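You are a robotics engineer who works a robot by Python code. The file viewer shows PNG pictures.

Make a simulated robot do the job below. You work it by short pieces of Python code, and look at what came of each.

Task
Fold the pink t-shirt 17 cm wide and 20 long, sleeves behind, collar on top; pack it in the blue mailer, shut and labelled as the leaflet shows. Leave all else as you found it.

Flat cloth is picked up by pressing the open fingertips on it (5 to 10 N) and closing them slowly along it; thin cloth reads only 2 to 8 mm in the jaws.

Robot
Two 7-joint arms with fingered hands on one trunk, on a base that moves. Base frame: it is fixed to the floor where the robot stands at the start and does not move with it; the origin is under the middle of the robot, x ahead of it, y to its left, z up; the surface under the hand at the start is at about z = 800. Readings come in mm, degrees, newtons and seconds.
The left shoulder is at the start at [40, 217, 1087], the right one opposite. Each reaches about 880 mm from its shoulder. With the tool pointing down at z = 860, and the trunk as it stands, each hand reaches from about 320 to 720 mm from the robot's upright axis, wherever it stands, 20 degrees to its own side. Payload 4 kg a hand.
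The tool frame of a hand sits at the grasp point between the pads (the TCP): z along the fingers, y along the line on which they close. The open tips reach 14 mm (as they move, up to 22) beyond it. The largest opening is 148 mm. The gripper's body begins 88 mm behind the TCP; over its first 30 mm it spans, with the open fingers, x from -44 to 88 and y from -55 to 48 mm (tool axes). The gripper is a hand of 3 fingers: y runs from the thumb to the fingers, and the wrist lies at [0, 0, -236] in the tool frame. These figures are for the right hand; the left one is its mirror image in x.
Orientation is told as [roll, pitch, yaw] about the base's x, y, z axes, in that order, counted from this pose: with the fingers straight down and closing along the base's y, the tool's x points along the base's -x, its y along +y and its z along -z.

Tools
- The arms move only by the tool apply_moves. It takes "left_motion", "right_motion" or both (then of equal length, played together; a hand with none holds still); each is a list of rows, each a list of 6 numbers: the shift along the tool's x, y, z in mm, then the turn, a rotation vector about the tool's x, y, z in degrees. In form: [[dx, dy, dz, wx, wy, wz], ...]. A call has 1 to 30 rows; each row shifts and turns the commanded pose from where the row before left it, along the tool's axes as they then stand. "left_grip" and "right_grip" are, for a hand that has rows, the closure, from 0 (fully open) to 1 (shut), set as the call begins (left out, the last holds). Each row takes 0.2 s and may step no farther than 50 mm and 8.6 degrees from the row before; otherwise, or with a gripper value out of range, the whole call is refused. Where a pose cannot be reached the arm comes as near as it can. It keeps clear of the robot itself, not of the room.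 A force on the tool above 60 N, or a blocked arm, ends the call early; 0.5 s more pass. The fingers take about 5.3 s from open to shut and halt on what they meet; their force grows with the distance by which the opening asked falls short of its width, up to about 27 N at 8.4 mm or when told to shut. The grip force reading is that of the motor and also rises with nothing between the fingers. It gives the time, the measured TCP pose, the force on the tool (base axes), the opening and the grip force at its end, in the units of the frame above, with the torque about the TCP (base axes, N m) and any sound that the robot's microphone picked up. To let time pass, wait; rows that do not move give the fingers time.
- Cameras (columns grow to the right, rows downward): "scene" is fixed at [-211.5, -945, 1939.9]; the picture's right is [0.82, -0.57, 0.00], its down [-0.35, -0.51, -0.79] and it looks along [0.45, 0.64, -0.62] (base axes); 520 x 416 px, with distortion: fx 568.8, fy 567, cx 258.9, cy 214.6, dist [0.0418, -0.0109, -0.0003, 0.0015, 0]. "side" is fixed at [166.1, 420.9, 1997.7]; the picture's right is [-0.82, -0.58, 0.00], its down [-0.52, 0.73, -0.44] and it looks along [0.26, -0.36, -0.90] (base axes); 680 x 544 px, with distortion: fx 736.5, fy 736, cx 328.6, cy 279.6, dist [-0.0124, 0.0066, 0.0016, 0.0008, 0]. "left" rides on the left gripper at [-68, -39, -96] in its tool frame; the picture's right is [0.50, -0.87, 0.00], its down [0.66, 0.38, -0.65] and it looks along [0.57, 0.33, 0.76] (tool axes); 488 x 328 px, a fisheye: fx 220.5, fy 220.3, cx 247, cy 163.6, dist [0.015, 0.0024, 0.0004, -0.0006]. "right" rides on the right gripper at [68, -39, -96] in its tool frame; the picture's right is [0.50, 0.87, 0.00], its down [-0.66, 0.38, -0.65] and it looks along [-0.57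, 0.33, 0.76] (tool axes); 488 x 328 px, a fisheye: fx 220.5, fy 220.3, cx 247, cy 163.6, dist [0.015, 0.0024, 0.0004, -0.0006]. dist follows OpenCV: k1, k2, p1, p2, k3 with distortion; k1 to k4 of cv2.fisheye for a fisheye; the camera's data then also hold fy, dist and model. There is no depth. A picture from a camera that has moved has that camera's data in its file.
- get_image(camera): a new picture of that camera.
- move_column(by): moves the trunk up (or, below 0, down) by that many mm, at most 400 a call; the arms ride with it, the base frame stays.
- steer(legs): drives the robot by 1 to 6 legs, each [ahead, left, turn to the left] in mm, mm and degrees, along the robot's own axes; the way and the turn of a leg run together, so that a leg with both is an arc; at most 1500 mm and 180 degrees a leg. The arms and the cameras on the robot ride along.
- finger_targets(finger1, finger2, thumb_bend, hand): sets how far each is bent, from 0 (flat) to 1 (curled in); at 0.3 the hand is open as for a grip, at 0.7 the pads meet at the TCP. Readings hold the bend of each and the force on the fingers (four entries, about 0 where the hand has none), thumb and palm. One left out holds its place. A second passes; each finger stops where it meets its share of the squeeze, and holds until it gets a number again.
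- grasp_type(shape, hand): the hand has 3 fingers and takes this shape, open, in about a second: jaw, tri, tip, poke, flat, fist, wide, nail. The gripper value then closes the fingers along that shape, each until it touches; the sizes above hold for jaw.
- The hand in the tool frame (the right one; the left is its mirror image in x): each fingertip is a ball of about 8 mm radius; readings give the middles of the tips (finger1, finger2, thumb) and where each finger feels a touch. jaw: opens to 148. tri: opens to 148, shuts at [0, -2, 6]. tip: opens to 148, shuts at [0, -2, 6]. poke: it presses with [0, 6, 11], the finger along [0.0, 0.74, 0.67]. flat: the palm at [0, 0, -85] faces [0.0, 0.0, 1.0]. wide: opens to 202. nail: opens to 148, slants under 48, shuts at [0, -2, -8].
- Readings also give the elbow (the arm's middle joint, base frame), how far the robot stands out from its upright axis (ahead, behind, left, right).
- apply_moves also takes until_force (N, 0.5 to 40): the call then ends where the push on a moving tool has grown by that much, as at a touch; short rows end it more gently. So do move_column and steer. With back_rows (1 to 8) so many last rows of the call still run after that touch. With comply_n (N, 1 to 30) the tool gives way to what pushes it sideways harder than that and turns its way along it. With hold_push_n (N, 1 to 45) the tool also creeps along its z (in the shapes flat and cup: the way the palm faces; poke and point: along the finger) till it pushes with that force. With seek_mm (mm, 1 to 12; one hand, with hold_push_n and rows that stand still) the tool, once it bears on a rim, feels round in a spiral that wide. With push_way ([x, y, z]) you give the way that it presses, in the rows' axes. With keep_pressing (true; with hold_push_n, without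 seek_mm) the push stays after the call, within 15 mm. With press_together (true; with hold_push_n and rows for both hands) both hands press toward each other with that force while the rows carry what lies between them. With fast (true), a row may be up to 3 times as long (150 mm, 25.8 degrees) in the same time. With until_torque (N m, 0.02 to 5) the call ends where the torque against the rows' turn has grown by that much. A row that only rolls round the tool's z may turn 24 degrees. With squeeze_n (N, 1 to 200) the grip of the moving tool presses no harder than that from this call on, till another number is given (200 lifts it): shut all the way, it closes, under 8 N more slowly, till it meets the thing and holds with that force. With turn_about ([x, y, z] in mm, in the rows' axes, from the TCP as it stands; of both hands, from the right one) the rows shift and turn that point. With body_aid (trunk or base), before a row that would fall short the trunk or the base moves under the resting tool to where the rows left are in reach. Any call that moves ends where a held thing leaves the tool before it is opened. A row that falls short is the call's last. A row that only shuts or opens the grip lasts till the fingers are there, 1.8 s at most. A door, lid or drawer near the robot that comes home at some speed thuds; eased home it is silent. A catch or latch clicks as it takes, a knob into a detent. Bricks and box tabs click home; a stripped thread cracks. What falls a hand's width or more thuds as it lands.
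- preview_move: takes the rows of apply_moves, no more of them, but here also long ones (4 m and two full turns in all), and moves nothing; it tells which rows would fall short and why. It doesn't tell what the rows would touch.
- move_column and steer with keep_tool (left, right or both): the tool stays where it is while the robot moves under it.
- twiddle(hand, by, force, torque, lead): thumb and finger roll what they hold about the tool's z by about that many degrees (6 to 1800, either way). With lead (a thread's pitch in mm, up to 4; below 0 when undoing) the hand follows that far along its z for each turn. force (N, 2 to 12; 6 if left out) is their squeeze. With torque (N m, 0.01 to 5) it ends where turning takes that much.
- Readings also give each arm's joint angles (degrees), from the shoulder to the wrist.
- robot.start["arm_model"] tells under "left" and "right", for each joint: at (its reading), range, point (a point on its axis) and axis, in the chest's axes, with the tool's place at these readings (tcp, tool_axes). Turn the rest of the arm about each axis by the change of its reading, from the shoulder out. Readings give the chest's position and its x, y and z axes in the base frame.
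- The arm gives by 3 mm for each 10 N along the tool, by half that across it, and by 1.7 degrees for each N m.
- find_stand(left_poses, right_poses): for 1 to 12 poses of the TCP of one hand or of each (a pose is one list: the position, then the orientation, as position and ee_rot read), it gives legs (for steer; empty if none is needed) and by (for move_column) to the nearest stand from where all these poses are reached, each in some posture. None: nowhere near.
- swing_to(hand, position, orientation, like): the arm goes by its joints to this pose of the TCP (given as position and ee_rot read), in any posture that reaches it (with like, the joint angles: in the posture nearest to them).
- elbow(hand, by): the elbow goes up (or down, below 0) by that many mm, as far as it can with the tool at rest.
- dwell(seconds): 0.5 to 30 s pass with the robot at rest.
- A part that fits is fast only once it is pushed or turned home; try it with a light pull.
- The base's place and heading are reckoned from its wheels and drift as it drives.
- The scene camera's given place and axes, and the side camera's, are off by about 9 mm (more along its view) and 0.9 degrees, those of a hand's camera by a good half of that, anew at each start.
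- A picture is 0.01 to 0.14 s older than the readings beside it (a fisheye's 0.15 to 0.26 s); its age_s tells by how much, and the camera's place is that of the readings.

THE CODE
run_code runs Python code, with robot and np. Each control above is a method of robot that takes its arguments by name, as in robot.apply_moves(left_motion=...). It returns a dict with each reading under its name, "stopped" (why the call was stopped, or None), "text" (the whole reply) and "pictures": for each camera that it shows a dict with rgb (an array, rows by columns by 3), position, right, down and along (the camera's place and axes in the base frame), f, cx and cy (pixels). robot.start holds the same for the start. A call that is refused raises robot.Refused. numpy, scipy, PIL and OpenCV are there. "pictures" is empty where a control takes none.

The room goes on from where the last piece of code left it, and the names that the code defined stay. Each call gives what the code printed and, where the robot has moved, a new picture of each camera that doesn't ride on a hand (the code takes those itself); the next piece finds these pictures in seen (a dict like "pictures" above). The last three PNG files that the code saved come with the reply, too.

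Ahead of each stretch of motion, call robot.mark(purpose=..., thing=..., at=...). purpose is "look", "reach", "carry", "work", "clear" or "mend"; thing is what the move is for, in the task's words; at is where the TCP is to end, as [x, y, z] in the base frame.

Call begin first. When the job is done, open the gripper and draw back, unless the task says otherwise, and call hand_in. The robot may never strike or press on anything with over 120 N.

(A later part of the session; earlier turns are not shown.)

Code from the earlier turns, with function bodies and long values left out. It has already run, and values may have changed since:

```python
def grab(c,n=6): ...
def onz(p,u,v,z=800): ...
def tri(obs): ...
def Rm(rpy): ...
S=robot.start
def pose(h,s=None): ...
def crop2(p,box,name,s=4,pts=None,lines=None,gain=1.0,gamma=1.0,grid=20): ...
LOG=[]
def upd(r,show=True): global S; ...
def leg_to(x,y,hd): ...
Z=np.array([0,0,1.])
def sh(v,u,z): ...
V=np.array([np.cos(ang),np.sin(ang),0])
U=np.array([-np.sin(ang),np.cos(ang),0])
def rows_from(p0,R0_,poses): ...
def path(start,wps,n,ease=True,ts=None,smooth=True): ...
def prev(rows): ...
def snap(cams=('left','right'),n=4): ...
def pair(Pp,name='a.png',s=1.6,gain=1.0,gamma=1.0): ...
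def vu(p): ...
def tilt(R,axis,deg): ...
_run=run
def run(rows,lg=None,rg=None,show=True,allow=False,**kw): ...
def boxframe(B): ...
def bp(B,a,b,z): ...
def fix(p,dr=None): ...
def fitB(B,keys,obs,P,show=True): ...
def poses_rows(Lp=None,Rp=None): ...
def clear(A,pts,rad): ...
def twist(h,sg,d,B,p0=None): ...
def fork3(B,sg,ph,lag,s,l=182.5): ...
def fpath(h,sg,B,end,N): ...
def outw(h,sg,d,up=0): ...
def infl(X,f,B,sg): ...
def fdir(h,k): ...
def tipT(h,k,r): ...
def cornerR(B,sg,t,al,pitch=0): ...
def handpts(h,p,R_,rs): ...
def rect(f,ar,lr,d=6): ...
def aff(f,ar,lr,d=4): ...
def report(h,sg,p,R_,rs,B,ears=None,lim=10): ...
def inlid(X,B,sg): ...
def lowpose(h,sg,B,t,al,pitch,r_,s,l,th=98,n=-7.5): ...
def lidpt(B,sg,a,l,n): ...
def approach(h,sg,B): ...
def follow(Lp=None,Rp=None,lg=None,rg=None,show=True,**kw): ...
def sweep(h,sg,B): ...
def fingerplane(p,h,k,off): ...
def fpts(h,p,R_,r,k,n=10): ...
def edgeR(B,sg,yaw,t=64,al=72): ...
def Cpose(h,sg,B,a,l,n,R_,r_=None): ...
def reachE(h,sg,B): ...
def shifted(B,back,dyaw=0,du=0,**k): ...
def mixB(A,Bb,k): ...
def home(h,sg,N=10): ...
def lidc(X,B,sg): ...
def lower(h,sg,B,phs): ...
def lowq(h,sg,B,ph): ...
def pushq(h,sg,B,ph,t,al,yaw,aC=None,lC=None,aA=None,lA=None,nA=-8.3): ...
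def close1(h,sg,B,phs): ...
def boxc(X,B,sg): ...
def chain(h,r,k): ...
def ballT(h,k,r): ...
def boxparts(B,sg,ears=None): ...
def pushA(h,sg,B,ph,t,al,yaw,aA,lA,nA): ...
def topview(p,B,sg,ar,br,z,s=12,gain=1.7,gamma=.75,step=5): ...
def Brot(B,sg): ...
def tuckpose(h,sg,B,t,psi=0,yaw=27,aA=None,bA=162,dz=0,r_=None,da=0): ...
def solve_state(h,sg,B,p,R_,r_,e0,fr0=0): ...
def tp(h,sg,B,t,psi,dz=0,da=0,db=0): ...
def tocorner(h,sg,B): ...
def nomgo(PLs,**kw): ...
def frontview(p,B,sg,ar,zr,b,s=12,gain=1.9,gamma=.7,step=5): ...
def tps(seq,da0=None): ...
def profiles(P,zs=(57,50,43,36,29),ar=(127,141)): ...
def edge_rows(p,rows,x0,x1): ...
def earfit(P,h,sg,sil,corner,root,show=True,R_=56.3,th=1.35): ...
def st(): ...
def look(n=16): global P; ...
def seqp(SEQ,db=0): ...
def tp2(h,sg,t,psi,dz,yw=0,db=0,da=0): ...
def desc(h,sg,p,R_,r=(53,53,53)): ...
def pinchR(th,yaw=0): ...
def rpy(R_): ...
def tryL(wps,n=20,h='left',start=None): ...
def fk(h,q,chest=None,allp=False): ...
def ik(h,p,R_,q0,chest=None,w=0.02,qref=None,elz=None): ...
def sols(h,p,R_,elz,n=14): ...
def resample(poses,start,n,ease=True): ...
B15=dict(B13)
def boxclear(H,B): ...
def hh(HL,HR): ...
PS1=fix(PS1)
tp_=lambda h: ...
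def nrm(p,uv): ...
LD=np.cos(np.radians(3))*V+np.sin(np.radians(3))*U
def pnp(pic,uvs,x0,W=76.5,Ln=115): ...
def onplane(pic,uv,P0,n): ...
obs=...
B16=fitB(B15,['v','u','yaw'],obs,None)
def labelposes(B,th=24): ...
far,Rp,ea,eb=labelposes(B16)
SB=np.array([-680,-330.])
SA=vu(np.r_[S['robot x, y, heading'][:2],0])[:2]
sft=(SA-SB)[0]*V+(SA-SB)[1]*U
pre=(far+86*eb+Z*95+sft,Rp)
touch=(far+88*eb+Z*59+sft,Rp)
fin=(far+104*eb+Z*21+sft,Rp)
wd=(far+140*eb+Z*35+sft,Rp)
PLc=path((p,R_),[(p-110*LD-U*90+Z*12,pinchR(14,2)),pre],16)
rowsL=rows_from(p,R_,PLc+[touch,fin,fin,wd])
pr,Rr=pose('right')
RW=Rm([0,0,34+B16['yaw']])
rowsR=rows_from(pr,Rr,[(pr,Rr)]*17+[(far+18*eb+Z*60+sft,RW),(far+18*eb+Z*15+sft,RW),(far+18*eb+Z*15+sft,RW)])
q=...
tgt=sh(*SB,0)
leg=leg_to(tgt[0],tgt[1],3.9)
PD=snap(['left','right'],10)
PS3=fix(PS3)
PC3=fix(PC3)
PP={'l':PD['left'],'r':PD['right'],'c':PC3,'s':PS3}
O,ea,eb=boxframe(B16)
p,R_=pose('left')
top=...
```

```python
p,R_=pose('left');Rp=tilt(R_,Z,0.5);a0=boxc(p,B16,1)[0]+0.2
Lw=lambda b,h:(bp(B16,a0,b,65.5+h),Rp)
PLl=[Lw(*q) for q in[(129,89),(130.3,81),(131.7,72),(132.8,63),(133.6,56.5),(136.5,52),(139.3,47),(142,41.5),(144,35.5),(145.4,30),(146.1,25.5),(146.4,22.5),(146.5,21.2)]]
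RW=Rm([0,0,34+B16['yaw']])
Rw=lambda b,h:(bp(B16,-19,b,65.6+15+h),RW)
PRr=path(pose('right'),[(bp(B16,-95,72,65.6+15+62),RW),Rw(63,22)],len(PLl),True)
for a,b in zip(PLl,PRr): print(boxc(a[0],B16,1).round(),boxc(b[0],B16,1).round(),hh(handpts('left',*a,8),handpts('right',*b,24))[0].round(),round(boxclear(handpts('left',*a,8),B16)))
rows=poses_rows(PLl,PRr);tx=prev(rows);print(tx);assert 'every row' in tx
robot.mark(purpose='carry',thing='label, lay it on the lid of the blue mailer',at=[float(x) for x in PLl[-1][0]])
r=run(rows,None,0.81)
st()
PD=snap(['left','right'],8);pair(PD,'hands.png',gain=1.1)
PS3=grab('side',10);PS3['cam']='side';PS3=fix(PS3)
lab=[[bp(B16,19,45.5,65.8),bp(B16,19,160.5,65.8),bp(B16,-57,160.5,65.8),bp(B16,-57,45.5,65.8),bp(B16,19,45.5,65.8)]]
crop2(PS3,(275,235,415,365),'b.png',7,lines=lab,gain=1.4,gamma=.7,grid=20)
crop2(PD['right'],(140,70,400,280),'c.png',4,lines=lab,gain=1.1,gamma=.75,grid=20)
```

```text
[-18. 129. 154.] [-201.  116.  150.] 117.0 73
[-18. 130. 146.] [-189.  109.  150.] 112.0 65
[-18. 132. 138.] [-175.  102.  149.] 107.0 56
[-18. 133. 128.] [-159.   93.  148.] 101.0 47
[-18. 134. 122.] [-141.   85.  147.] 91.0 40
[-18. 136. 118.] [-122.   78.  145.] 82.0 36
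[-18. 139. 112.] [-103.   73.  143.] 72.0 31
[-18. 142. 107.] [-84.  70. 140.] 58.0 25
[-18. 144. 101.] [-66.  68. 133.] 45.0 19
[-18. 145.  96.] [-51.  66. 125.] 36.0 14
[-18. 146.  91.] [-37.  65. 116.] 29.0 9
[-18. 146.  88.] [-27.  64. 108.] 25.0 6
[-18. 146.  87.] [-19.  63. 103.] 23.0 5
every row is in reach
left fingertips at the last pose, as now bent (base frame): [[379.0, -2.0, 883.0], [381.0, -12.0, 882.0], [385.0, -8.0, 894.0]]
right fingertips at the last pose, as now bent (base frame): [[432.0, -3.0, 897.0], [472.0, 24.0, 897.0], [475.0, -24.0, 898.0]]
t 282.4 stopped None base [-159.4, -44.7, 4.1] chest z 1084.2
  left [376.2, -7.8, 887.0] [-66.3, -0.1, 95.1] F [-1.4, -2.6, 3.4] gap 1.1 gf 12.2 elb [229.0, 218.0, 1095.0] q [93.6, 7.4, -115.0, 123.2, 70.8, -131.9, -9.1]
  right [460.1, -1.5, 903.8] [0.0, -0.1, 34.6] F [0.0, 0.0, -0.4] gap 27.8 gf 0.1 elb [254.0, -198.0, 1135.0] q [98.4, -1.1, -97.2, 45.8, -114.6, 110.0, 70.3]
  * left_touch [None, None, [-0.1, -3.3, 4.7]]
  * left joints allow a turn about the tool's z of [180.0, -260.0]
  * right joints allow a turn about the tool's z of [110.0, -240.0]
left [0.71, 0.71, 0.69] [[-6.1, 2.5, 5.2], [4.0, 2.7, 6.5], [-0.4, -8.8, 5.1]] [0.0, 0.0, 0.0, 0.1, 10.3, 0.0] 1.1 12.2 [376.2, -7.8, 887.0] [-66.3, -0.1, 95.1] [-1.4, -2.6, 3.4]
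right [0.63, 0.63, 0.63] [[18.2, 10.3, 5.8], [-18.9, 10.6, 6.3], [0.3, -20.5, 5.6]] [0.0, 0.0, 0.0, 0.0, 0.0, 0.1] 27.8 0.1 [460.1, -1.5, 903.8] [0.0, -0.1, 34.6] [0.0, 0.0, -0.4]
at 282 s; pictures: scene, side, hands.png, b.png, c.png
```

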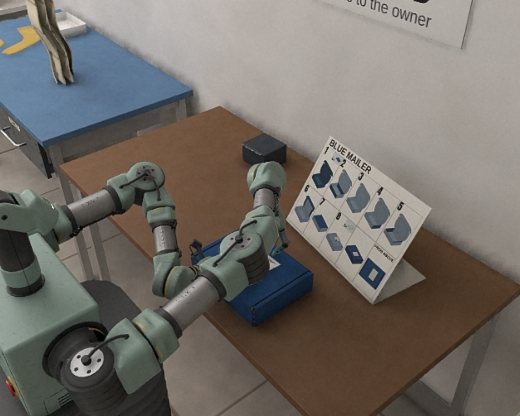

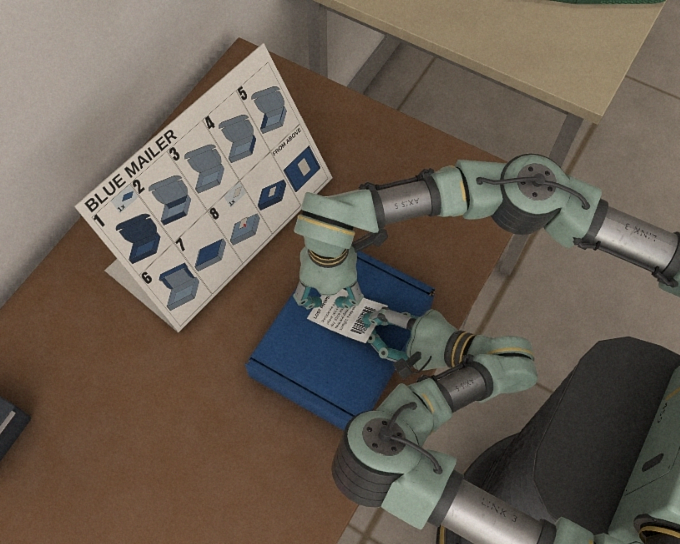

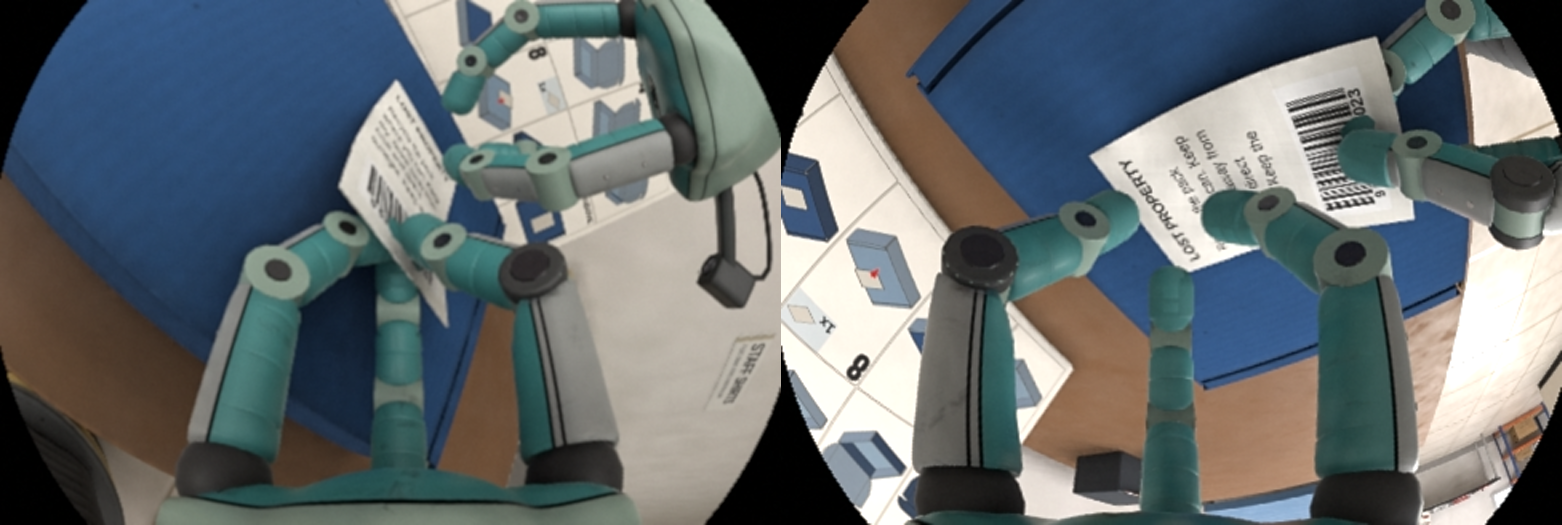

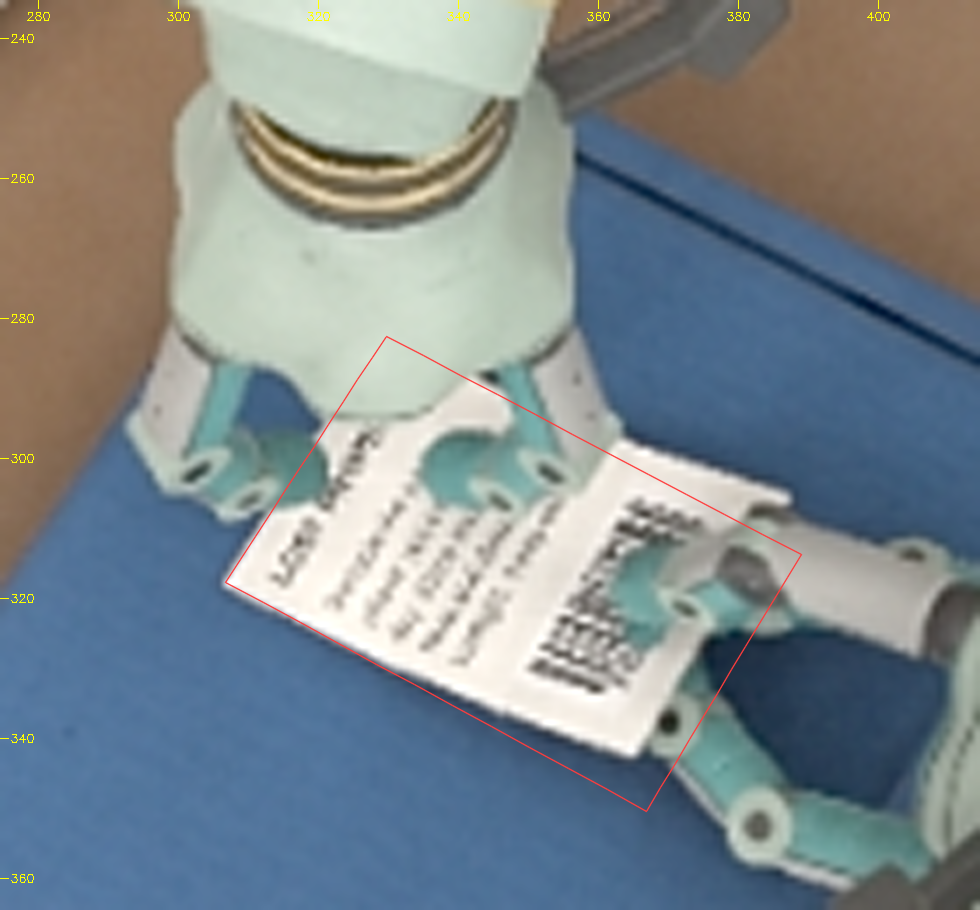

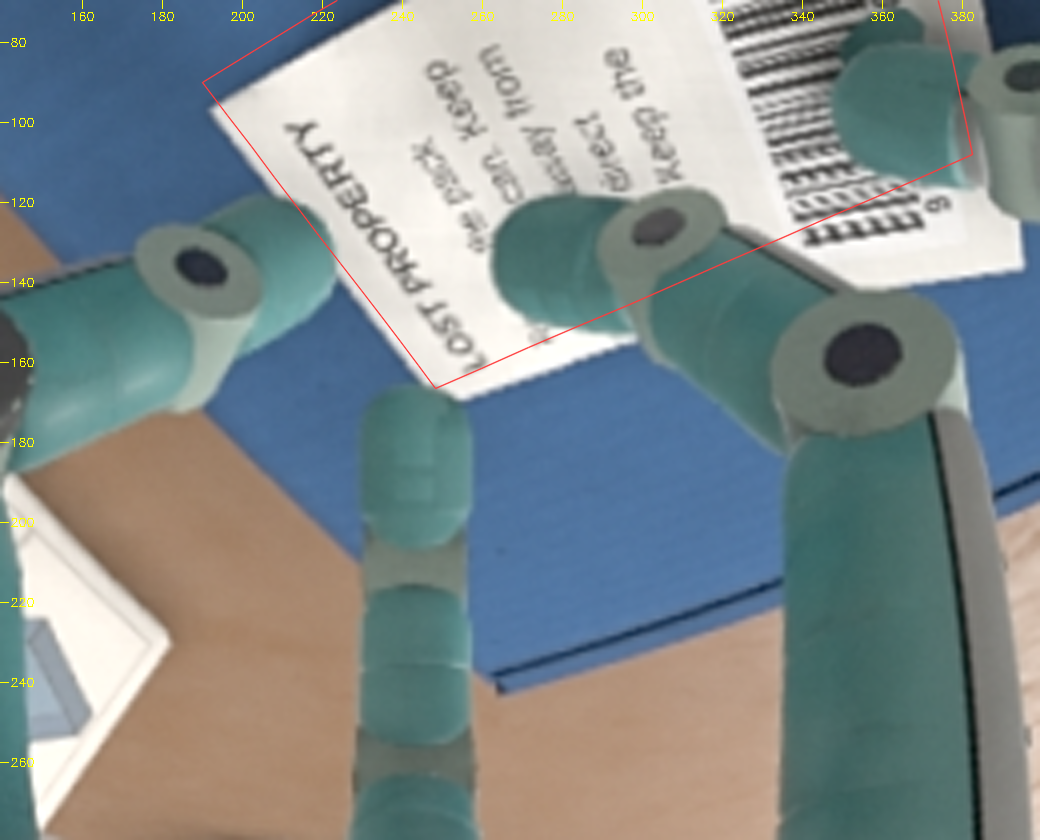

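```python
robot.mark(purpose='work',thing='label, press its far end on the lid',at=[float(x) for x in Rw(63,-1)[0]])
r=run({'right':[[0,0,s,0,0,0] for s in(6,8,5,2.5)]},show=False)
r=_run({'right':[[0,0,1.5,0,0,0],[0,0,1.5,0,0,0]]+[[0]*6]*3},hold_push_n=13,keep_pressing=True)
st()
for h in('left','right'): print(h,[np.round(boxc(pose(h)[0]+pose(h)[1]@np.array(t),B16,1),1) for t in (S.get(h+'_touch') or []) if t])
PD=snap(['left','right'],4);pair(PD,'hands.png',gain=1.1)
```

```text
t 285.3 stopped None base [-159.4, -44.8, 4.1] chest z 1084.2
  left [376.2, -8.0, 887.9] [-66.3, -0.1, 95.1] F [0.7, -3.4, 2.6] gap 1.1 gf 11.7 elb [229.0, 218.0, 1096.0] q [93.6, 7.4, -114.9, 123.0, 70.6, -131.6, -9.4]
  right [461.0, -1.1, 879.5] [-0.3, -0.4, 34.6] F [1.0, 0.1, 12.1] gap 26.6 gf 0.2 elb [256.0, -198.0, 1119.0] q [96.0, -1.0, -97.3, 46.3, -115.4, 107.2, 72.1]
  * left_mean force [-0.03, -2.29, 2.61]
  * left_touch [None, None, [0.2, -3.1, 4.9]]
  * right_mean force [0.24, -1.21, 13.18]
  * right_still pressing with 13
  * right_touch [[12.3, 9.6, 12.8], [-11.8, 10.0, 12.9], [1.4, -18.8, 12.9]]
  * right joints allow a turn about the tool's z of [110.0, -240.0]
left [0.71, 0.71, 0.69] [[-6.1, 2.5, 5.2], [4.0, 2.7, 6.5], [-0.4, -8.8, 5.1]] [0.1, 0.1, 0.0, 0.0, 10.2, 0.0] 1.1 11.7 [376.2, -8.0, 887.9] [-66.3, -0.1, 95.1] [0.7, -3.4, 2.6]
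right [0.66, 0.66, 0.63] [[15.1, 9.5, 3.4], [-15.3, 8.4, 3.4], [-0.1, -18.5, 4.3]] [2.3, 2.5, 0.0, 0.0, 6.9, 0.1] 26.6 0.2 [461.0, -1.1, 879.5] [-0.3, -0.4, 34.6] [1.0, 0.1, 12.1]
left [array([-18.1, 141.3,  88.5])]
right [array([-15.8,  77.3,  66.3]), array([-3.4, 56.6, 66.3]), array([-35. ,  53.6,  66.4])]
at 285 s; pictures: scene, side, hands.png
```

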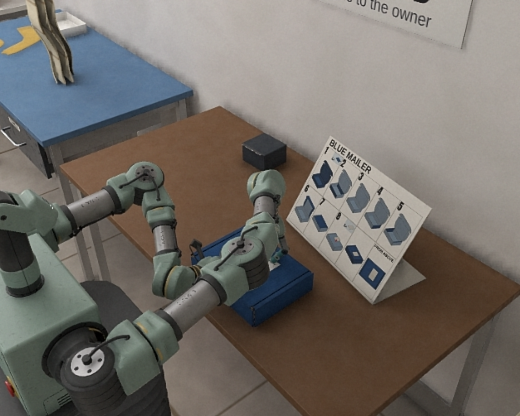

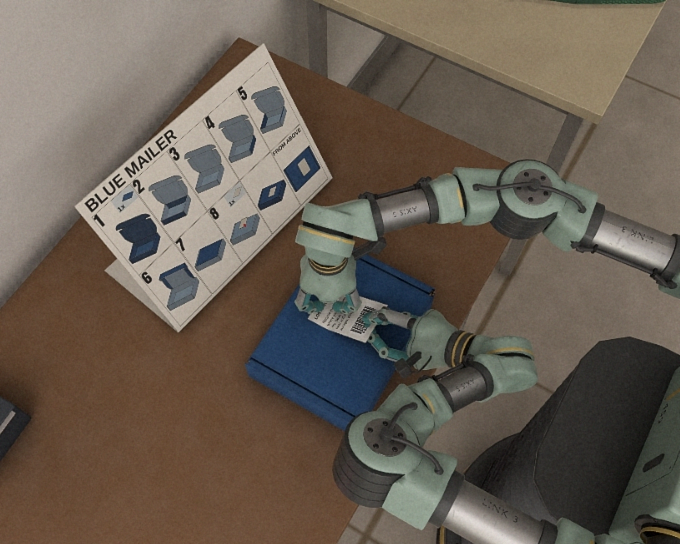

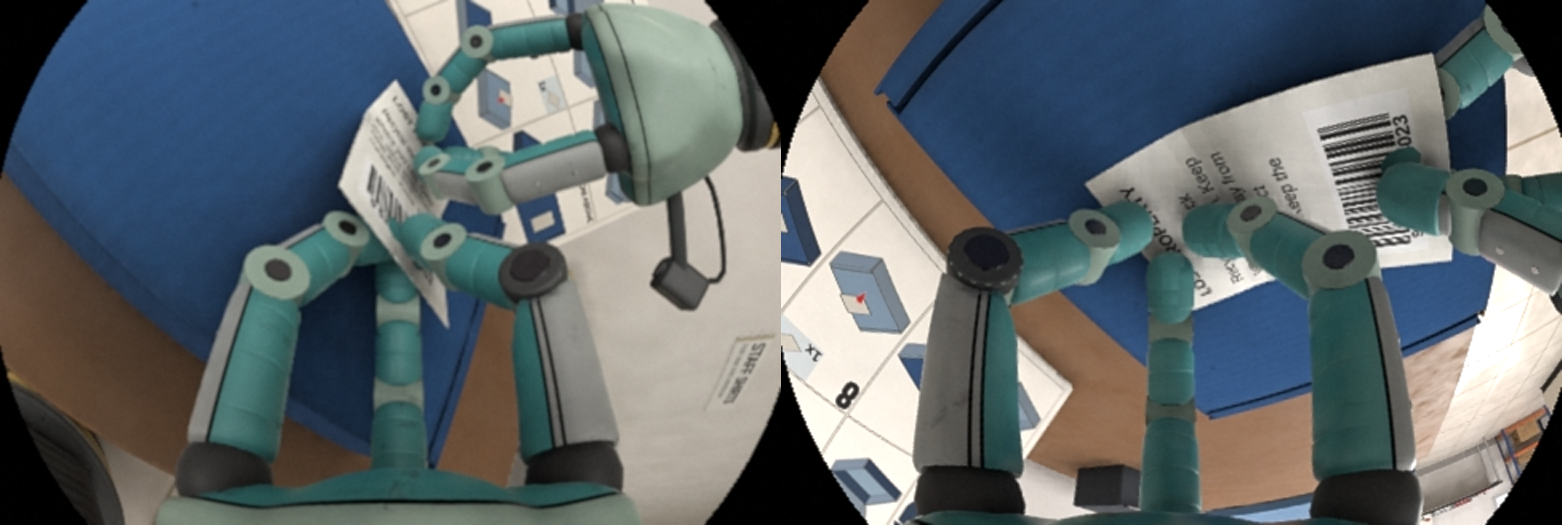

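```python
p,R_=pose('left');O,ea,eb=boxframe(B16)
steps=[(0,1.3),(0,1.3),(0.5,1.3),(1.5,.5),(4,0),(7,0),(9,0),(9,1),(7,1.5)]
rows={'left':[[*map(float,R_.T@(eb*b+Z*z)),0,0,0] for b,z in steps]}
tx=prev(rows);print(tx[:120])
robot.mark(purpose='clear',thing='label, let go of its near end',at=[float(x) for x in p+38*eb+7*Z])
r=_run(rows,0.86,None,until_force=5)
st()
PD=snap(['left','right'],4);pair(PD,'hands.png',gain=1.1)
```

```text
every row is in reach
left fingertips at the last pose, as now bent (base frame): [[341.0, -5.0, 890.0], [343.0, -15.0, 
t 287.1 stopped stopped in row 6 (left hand): the force on the tool changed by as much as was asked; the commanded pose now lies on the row's line, as far along as the tool got base [-159.5, -44.8, 4.1] chest z 1084.3
  left [372.8, -8.3, 891.7] [-66.3, -0.1, 95.2] F [-1.3, -2.4, 3.3] gap 22.2 gf 0.1 elb [229.0, 218.0, 1098.0] q [94.0, 7.4, -114.6, 123.6, 71.8, -132.5, -8.7]
  right [459.0, -0.8, 882.2] [0.0, -0.3, 34.8] F [-1.9, -0.3, 14.2] gap 28.9 gf 0.0 elb [256.0, -198.0, 1120.0] q [96.1, -0.9, -97.2, 46.2, -115.1, 107.6, 71.7]
  * right_still pressing with 13
  * right_touch [[20.1, 12.3, 15.9], [-20.3, 12.8, 15.6], [1.0, -28.3, 15.5]]
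  * left joints allow a turn about the tool's z of [180.0, -260.0]
  * stopped in row 6 (left hand) the force on the tool changed by as much as was asked; the commanded pose now lies on the row's line, as far along as the tool got
STOP stopped in row 6 (left hand): the force on the tool changed by as much as was asked; the commanded pose now lies on the row's line, as far along as the tool got
left [0.64, 0.63, 0.64] [[-15.7, 9.0, 6.3], [19.0, 10.1, 6.7], [0.3, -18.9, 5.4]] [0.0, 0.0, 0.0, 0.1, 0.0, 0.0] 22.2 0.1 [372.8, -8.3, 891.7] [-66.3, -0.1, 95.2] [-1.3, -2.4, 3.3]
right [0.61, 0.61, 0.62] [[20.9, 10.3, 7.5], [-21.0, 12.9, 7.0], [0.4, -26.6, 7.1]] [5.9, 4.0, 0.0, 0.0, 4.0, 0.0] 28.9 0.0 [459.0, -0.8, 882.2] [0.0, -0.3, 34.8] [-1.9, -0.3, 14.2]
at 287 s; pictures: scene, side, hands.png
```

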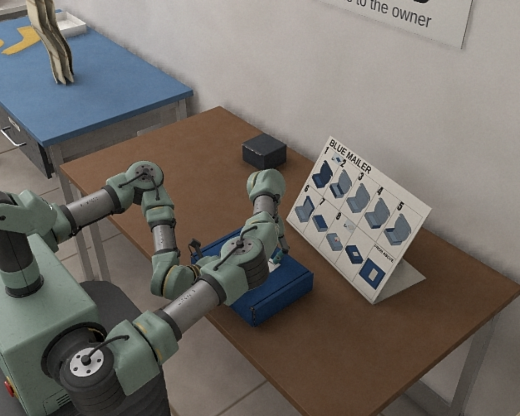

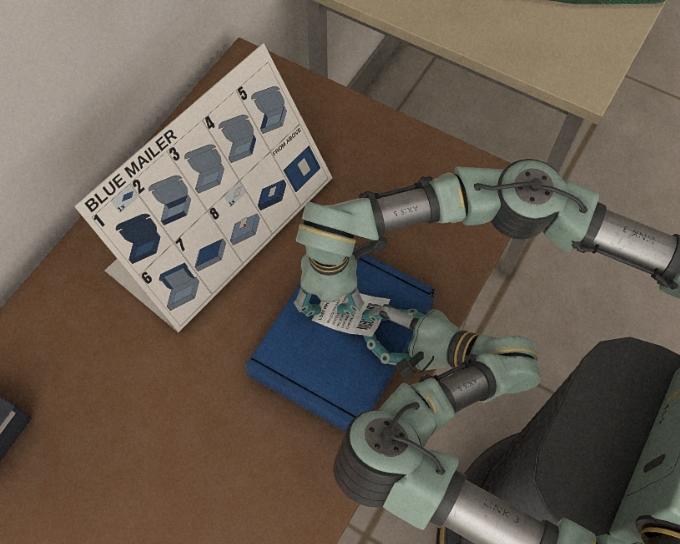

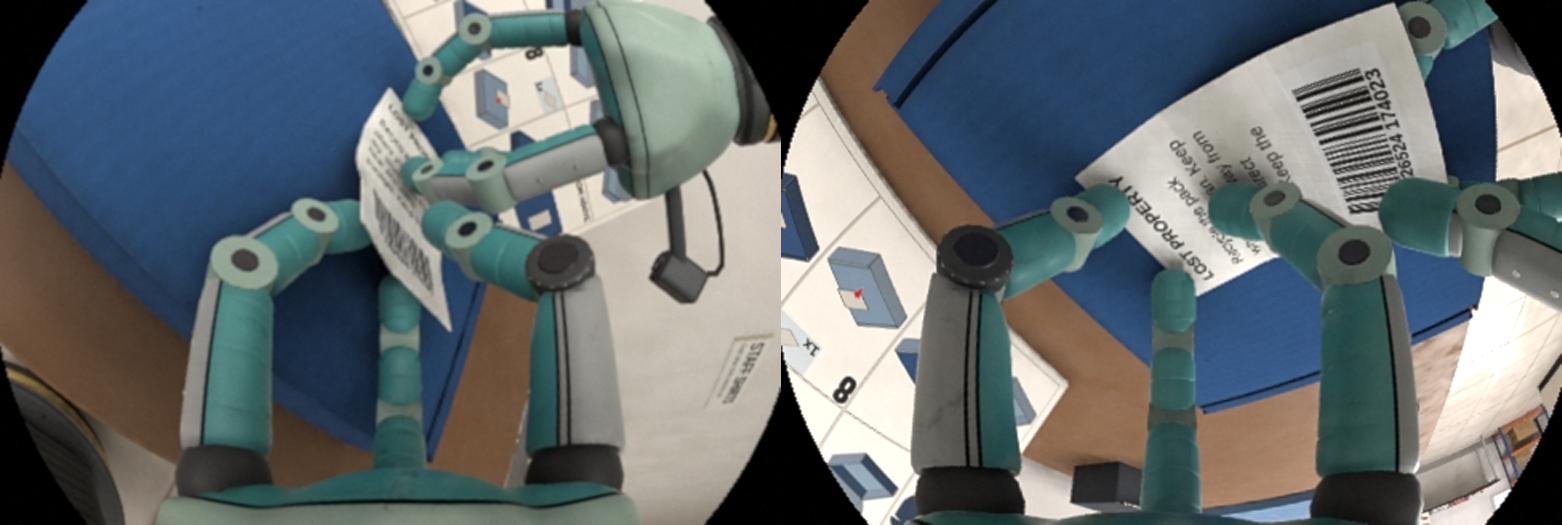

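```python
PD=snap(['left','right'],8)
PS3=grab('side',8);PS3['cam']='side';PS3=fix(PS3)
crop2(PS3,(275,255,415,375),'b.png',8,lines=lab+top,gain=1.4,gamma=.7,grid=20)
crop2(PD['right'],(160,0,440,210),'c.png',5,gain=1.2,gamma=.75,grid=20)
crop2(PD['left'],(170,35,330,225),'a.png',6,gain=1.3,gamma=.75,grid=20)
r=upd(robot.get_image(camera='left'),False) if False else None
print(S['left_position'],S['right_position'])
```

```text
[372.8, -8.3, 891.7] [459.0, -0.8, 882.2]
at 287 s; pictures: b.png, c.png, a.png
```

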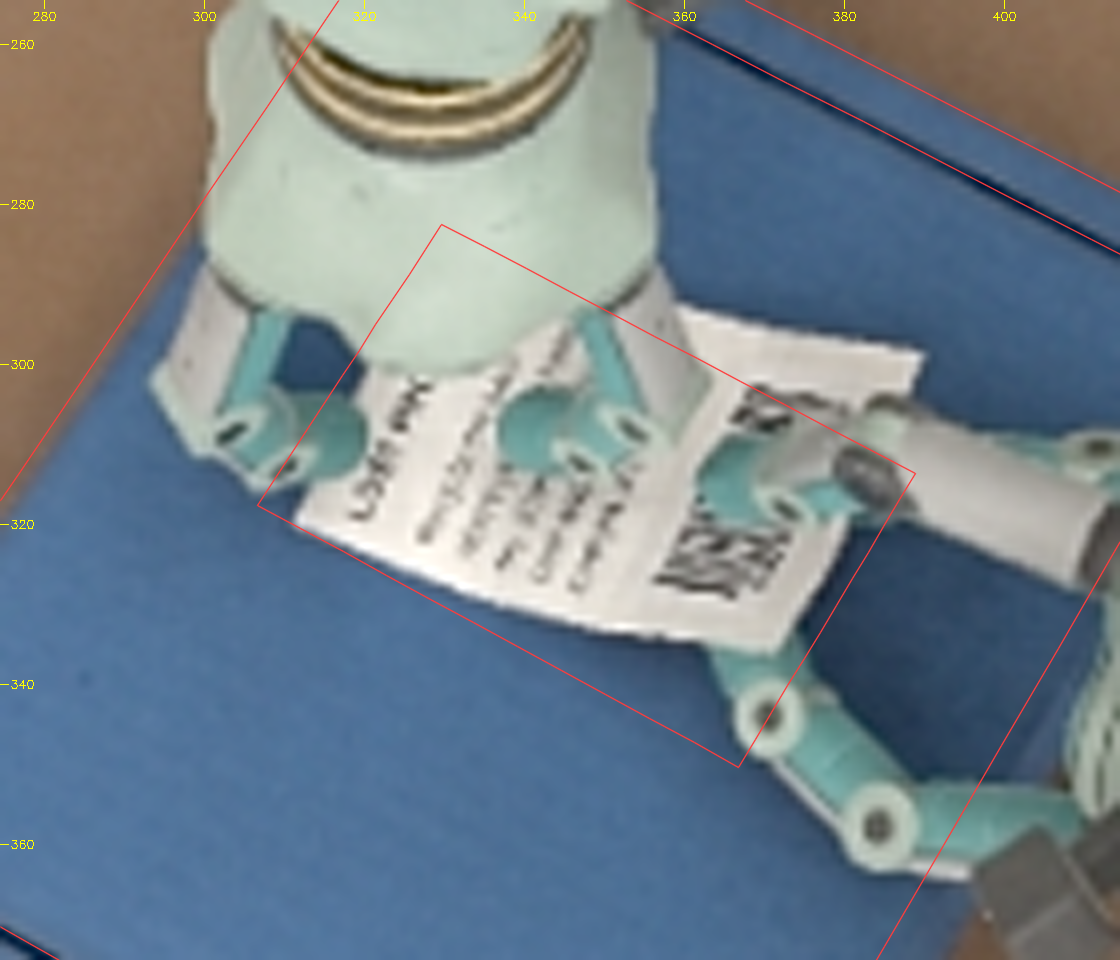

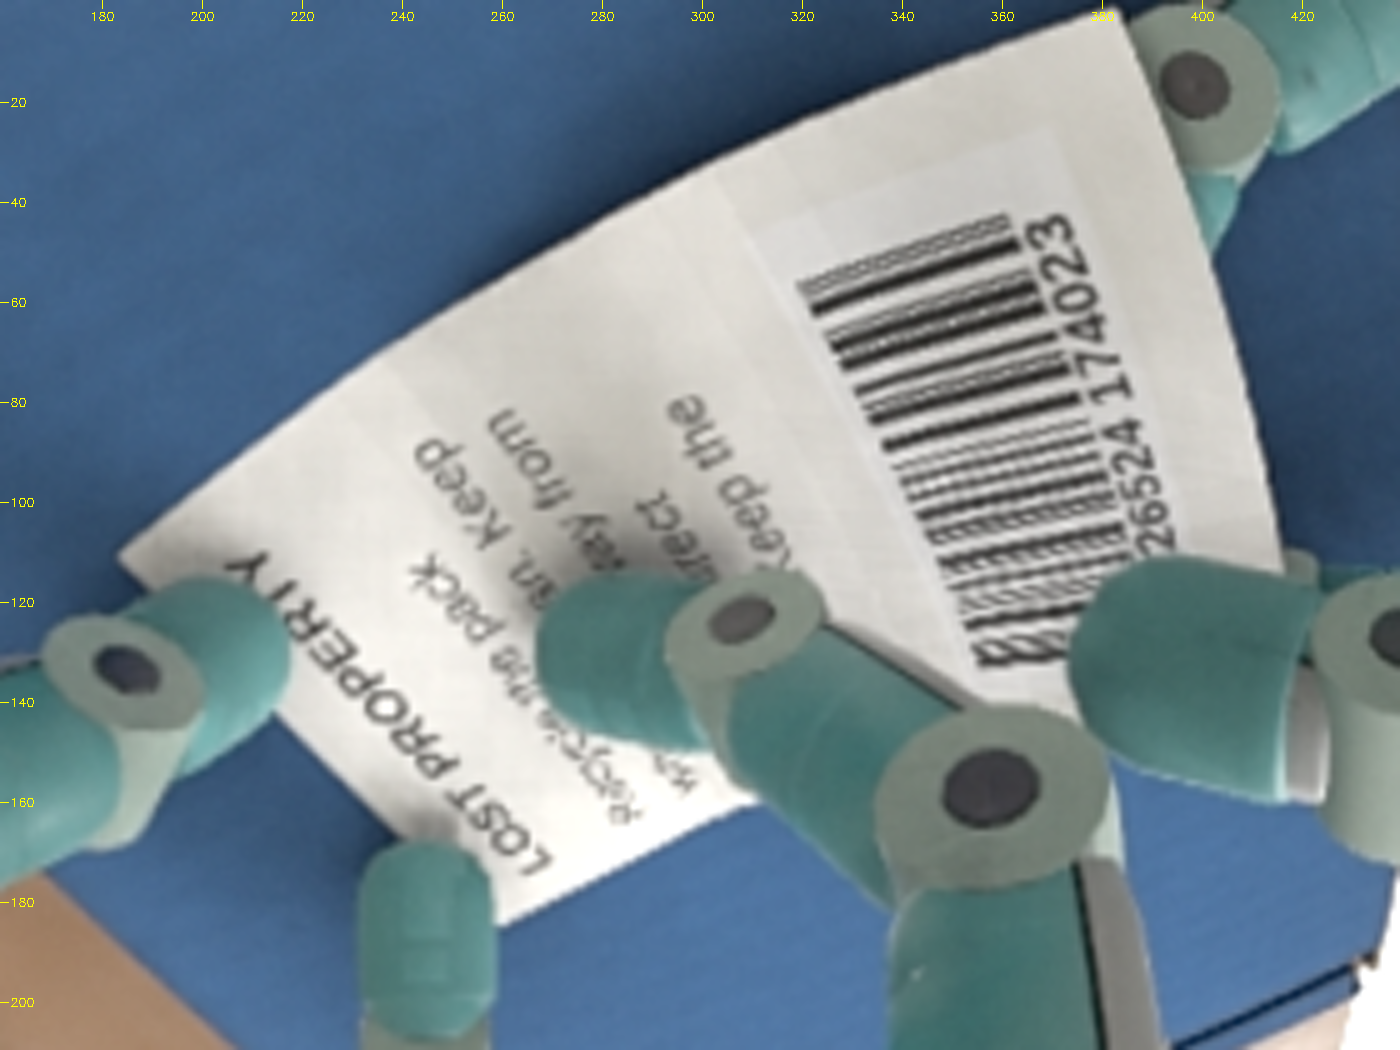

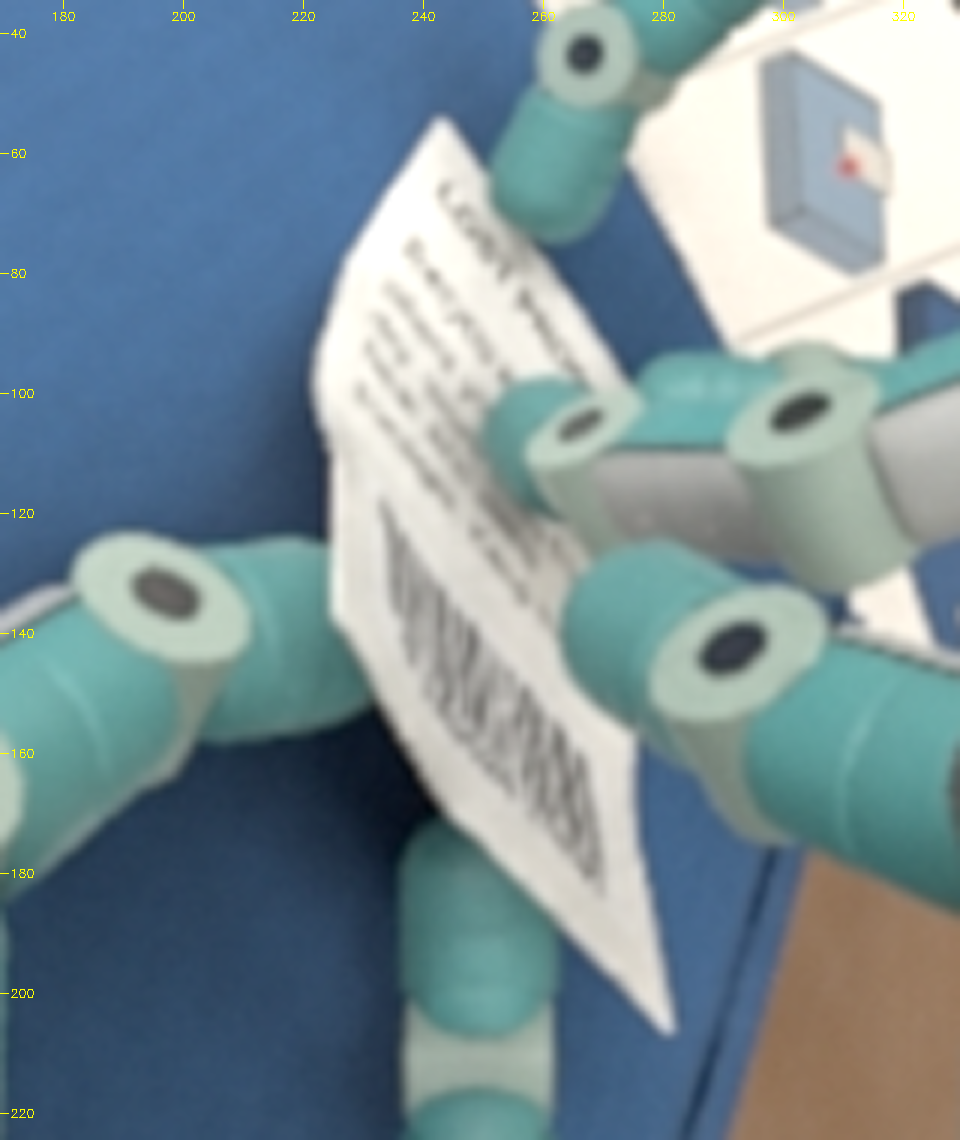

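```python
PP={'l':PD['left'],'r':PD['right'],'s':PS3}
for nm,k in(('NL',dict(l=(224.5,136),s=(371,336))),('NR',dict(l=(281.5,207.5),r=(383,1),s=(390.3,298.8))),('FL',dict(l=(243,53.7),r=(259.5,185),s=(311.3,320)))):
    X,e=tri([(PP[c],*uv) for c,uv in k.items()]);print(nm,boxc(X,B16,1).round(1),e)
for nm,c,uv in(('FL','s',(311.3,320)),('FL','l',(243,53.7)),('FL','r',(259.5,185)),('FR','r',(183,110.7)),('boxBR','r',((873-781)/1.6,88/1.6)),('boxBL','r',((1203-781)/1.6,413/1.6)),('boxFL','r',(431.5,198.5))):
    print(nm,c,boxc(onz(PP[c],*uv,866),B16,1).round(1))
for h in('left','right'): print(h,[boxc(x,B16,1).round(1) for x in tp_(h)])
crop2(PS3,(235,225,445,445),'b.png',5,lines=top,gain=1.6,gamma=.7,grid=20)
for e in LOG[-4:]: print(e['t'],e['left_fingertips'],e['left_ft_force'],e['right_fingertips'])
```

```text
NL [  6.2 158.4  96.4] [1.1, 1.1]
NR [-67.  153.3  93.5] [1.6, 1.7, 2.9]
FL [20.  55.3 67.9] [0.8, 0.6, 0.6]
FL s [18.8 54.3 65.7]
FL l [19.5 53.1 65.7]
FL r [23.  54.  65.7]
FR r [-52.7  44.4  65.7]
boxBR r [-132.5   -0.4   65.7]
boxBL r [137.6   0.7  65.7]
boxFL r [141.4 203.3  65.7]
left [array([ -2.2, 148.4,  80.7]), array([-36.9, 148.2,  79.4]), array([-18.2, 137.9, 106.5])]
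right [array([-19.1,  87.1,  74.3]), array([ 4.2, 52.2, 75. ]), array([-40.7,  50.9,  74.8])]
282.4 [[-6.1, 2.5, 5.2], [4.0, 2.7, 6.5], [-0.4, -8.8, 5.1]] [-1.4, -2.6, 3.4] [[18.2, 10.3, 5.8], [-18.9, 10.6, 6.3], [0.3, -20.5, 5.6]]
283.6 [[-6.1, 2.5, 5.2], [4.0, 2.7, 6.5], [-0.4, -8.8, 5.1]] [-1.3, -2.3, 3.1] [[19.8, 11.1, 5.8], [-18.9, 10.6, 6.3], [0.3, -20.5, 5.6]]
285.3 [[-6.1, 2.5, 5.2], [4.0, 2.7, 6.5], [-0.4, -8.8, 5.1]] [0.7, -3.4, 2.6] [[15.1, 9.5, 3.4], [-15.3, 8.4, 3.4], [-0.1, -18.5, 4.3]]
287.1 [[-15.7, 9.0, 6.3], [19.0, 10.1, 6.7], [0.3, -18.9, 5.4]] [-1.3, -2.4, 3.3] [[20.9, 10.3, 7.5], [-21.0, 12.9, 7.0], [0.4, -26.6, 7.1]]
at 287 s; pictures: b.png
```

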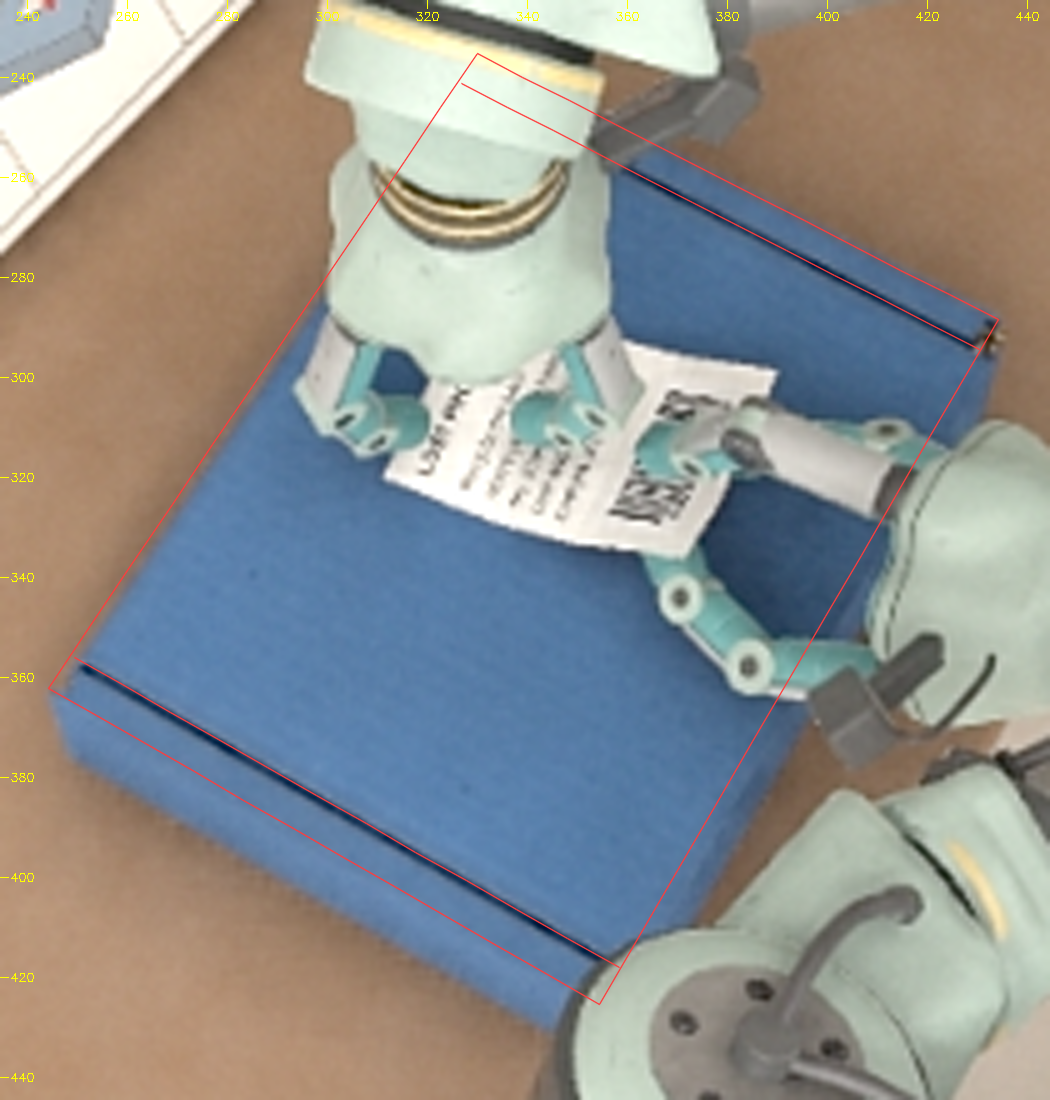

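```python
robot.mark(purpose='mend',thing='label, straighten it on the lid',at=[float(x) for x in pose('right')[0]+Z*9])
r=follow(None,[(pose('right')[0]+Z*s,pose('right')[1]) for s in(4,9,13)])
st()
PE=snap(['left','right'],8)
PS4=grab('side',8);PS4['cam']='side';PS4=fix(PS4)
crop2(PS4,(275,255,415,375),'b.png',8,lines=lab,gain=1.4,gamma=.7,grid=20)
crop2(PE['right'],(160,0,440,210),'c.png',5,gain=1.2,gamma=.75,grid=20)
crop2(PE['left'],(170,35,330,225),'a.png',6,gain=1.3,gamma=.75,grid=20)
```

```text
t 288.4 stopped None base [-159.4, -44.7, 4.1] chest z 1084.2
  left [374.1, -7.9, 891.7] [-66.3, -0.1, 95.1] F [-1.3, -2.2, 3.5] gap 21.1 gf 0.1 elb [229.0, 218.0, 1099.0] q [94.1, 7.4, -114.6, 123.8, 72.0, -132.7, -8.6]
  right [460.3, -1.1, 887.6] [0.0, -0.1, 34.6] F [0.6, 0.0, -0.4] gap 28.5 gf 0.0 elb [256.0, -199.0, 1125.0] q [96.9, -0.9, -97.3, 46.3, -114.8, 108.2, 71.5]
  * right joints allow a turn about the tool's z of [110.0, -240.0]
left [0.64, 0.64, 0.64] [[-15.7, 9.0, 6.3], [15.9, 9.0, 6.2], [0.3, -18.9, 5.4]] [0.0, 0.0, 0.0, 0.0, 0.0, 0.1] 21.1 0.1 [374.1, -7.9, 891.7] [-66.3, -0.1, 95.1] [-1.3, -2.2, 3.5]
right [0.63, 0.62, 0.62] [[19.3, 11.6, 6.0], [-18.8, 10.8, 5.8], [0.1, -22.0, 5.8]] [0.0, 0.0, 0.0, 0.0, 0.0, 0.0] 28.5 0.0 [460.3, -1.1, 887.6] [0.0, -0.1, 34.6] [0.6, 0.0, -0.4]
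at 288 s; pictures: scene, side, b.png, c.png, a.png
```

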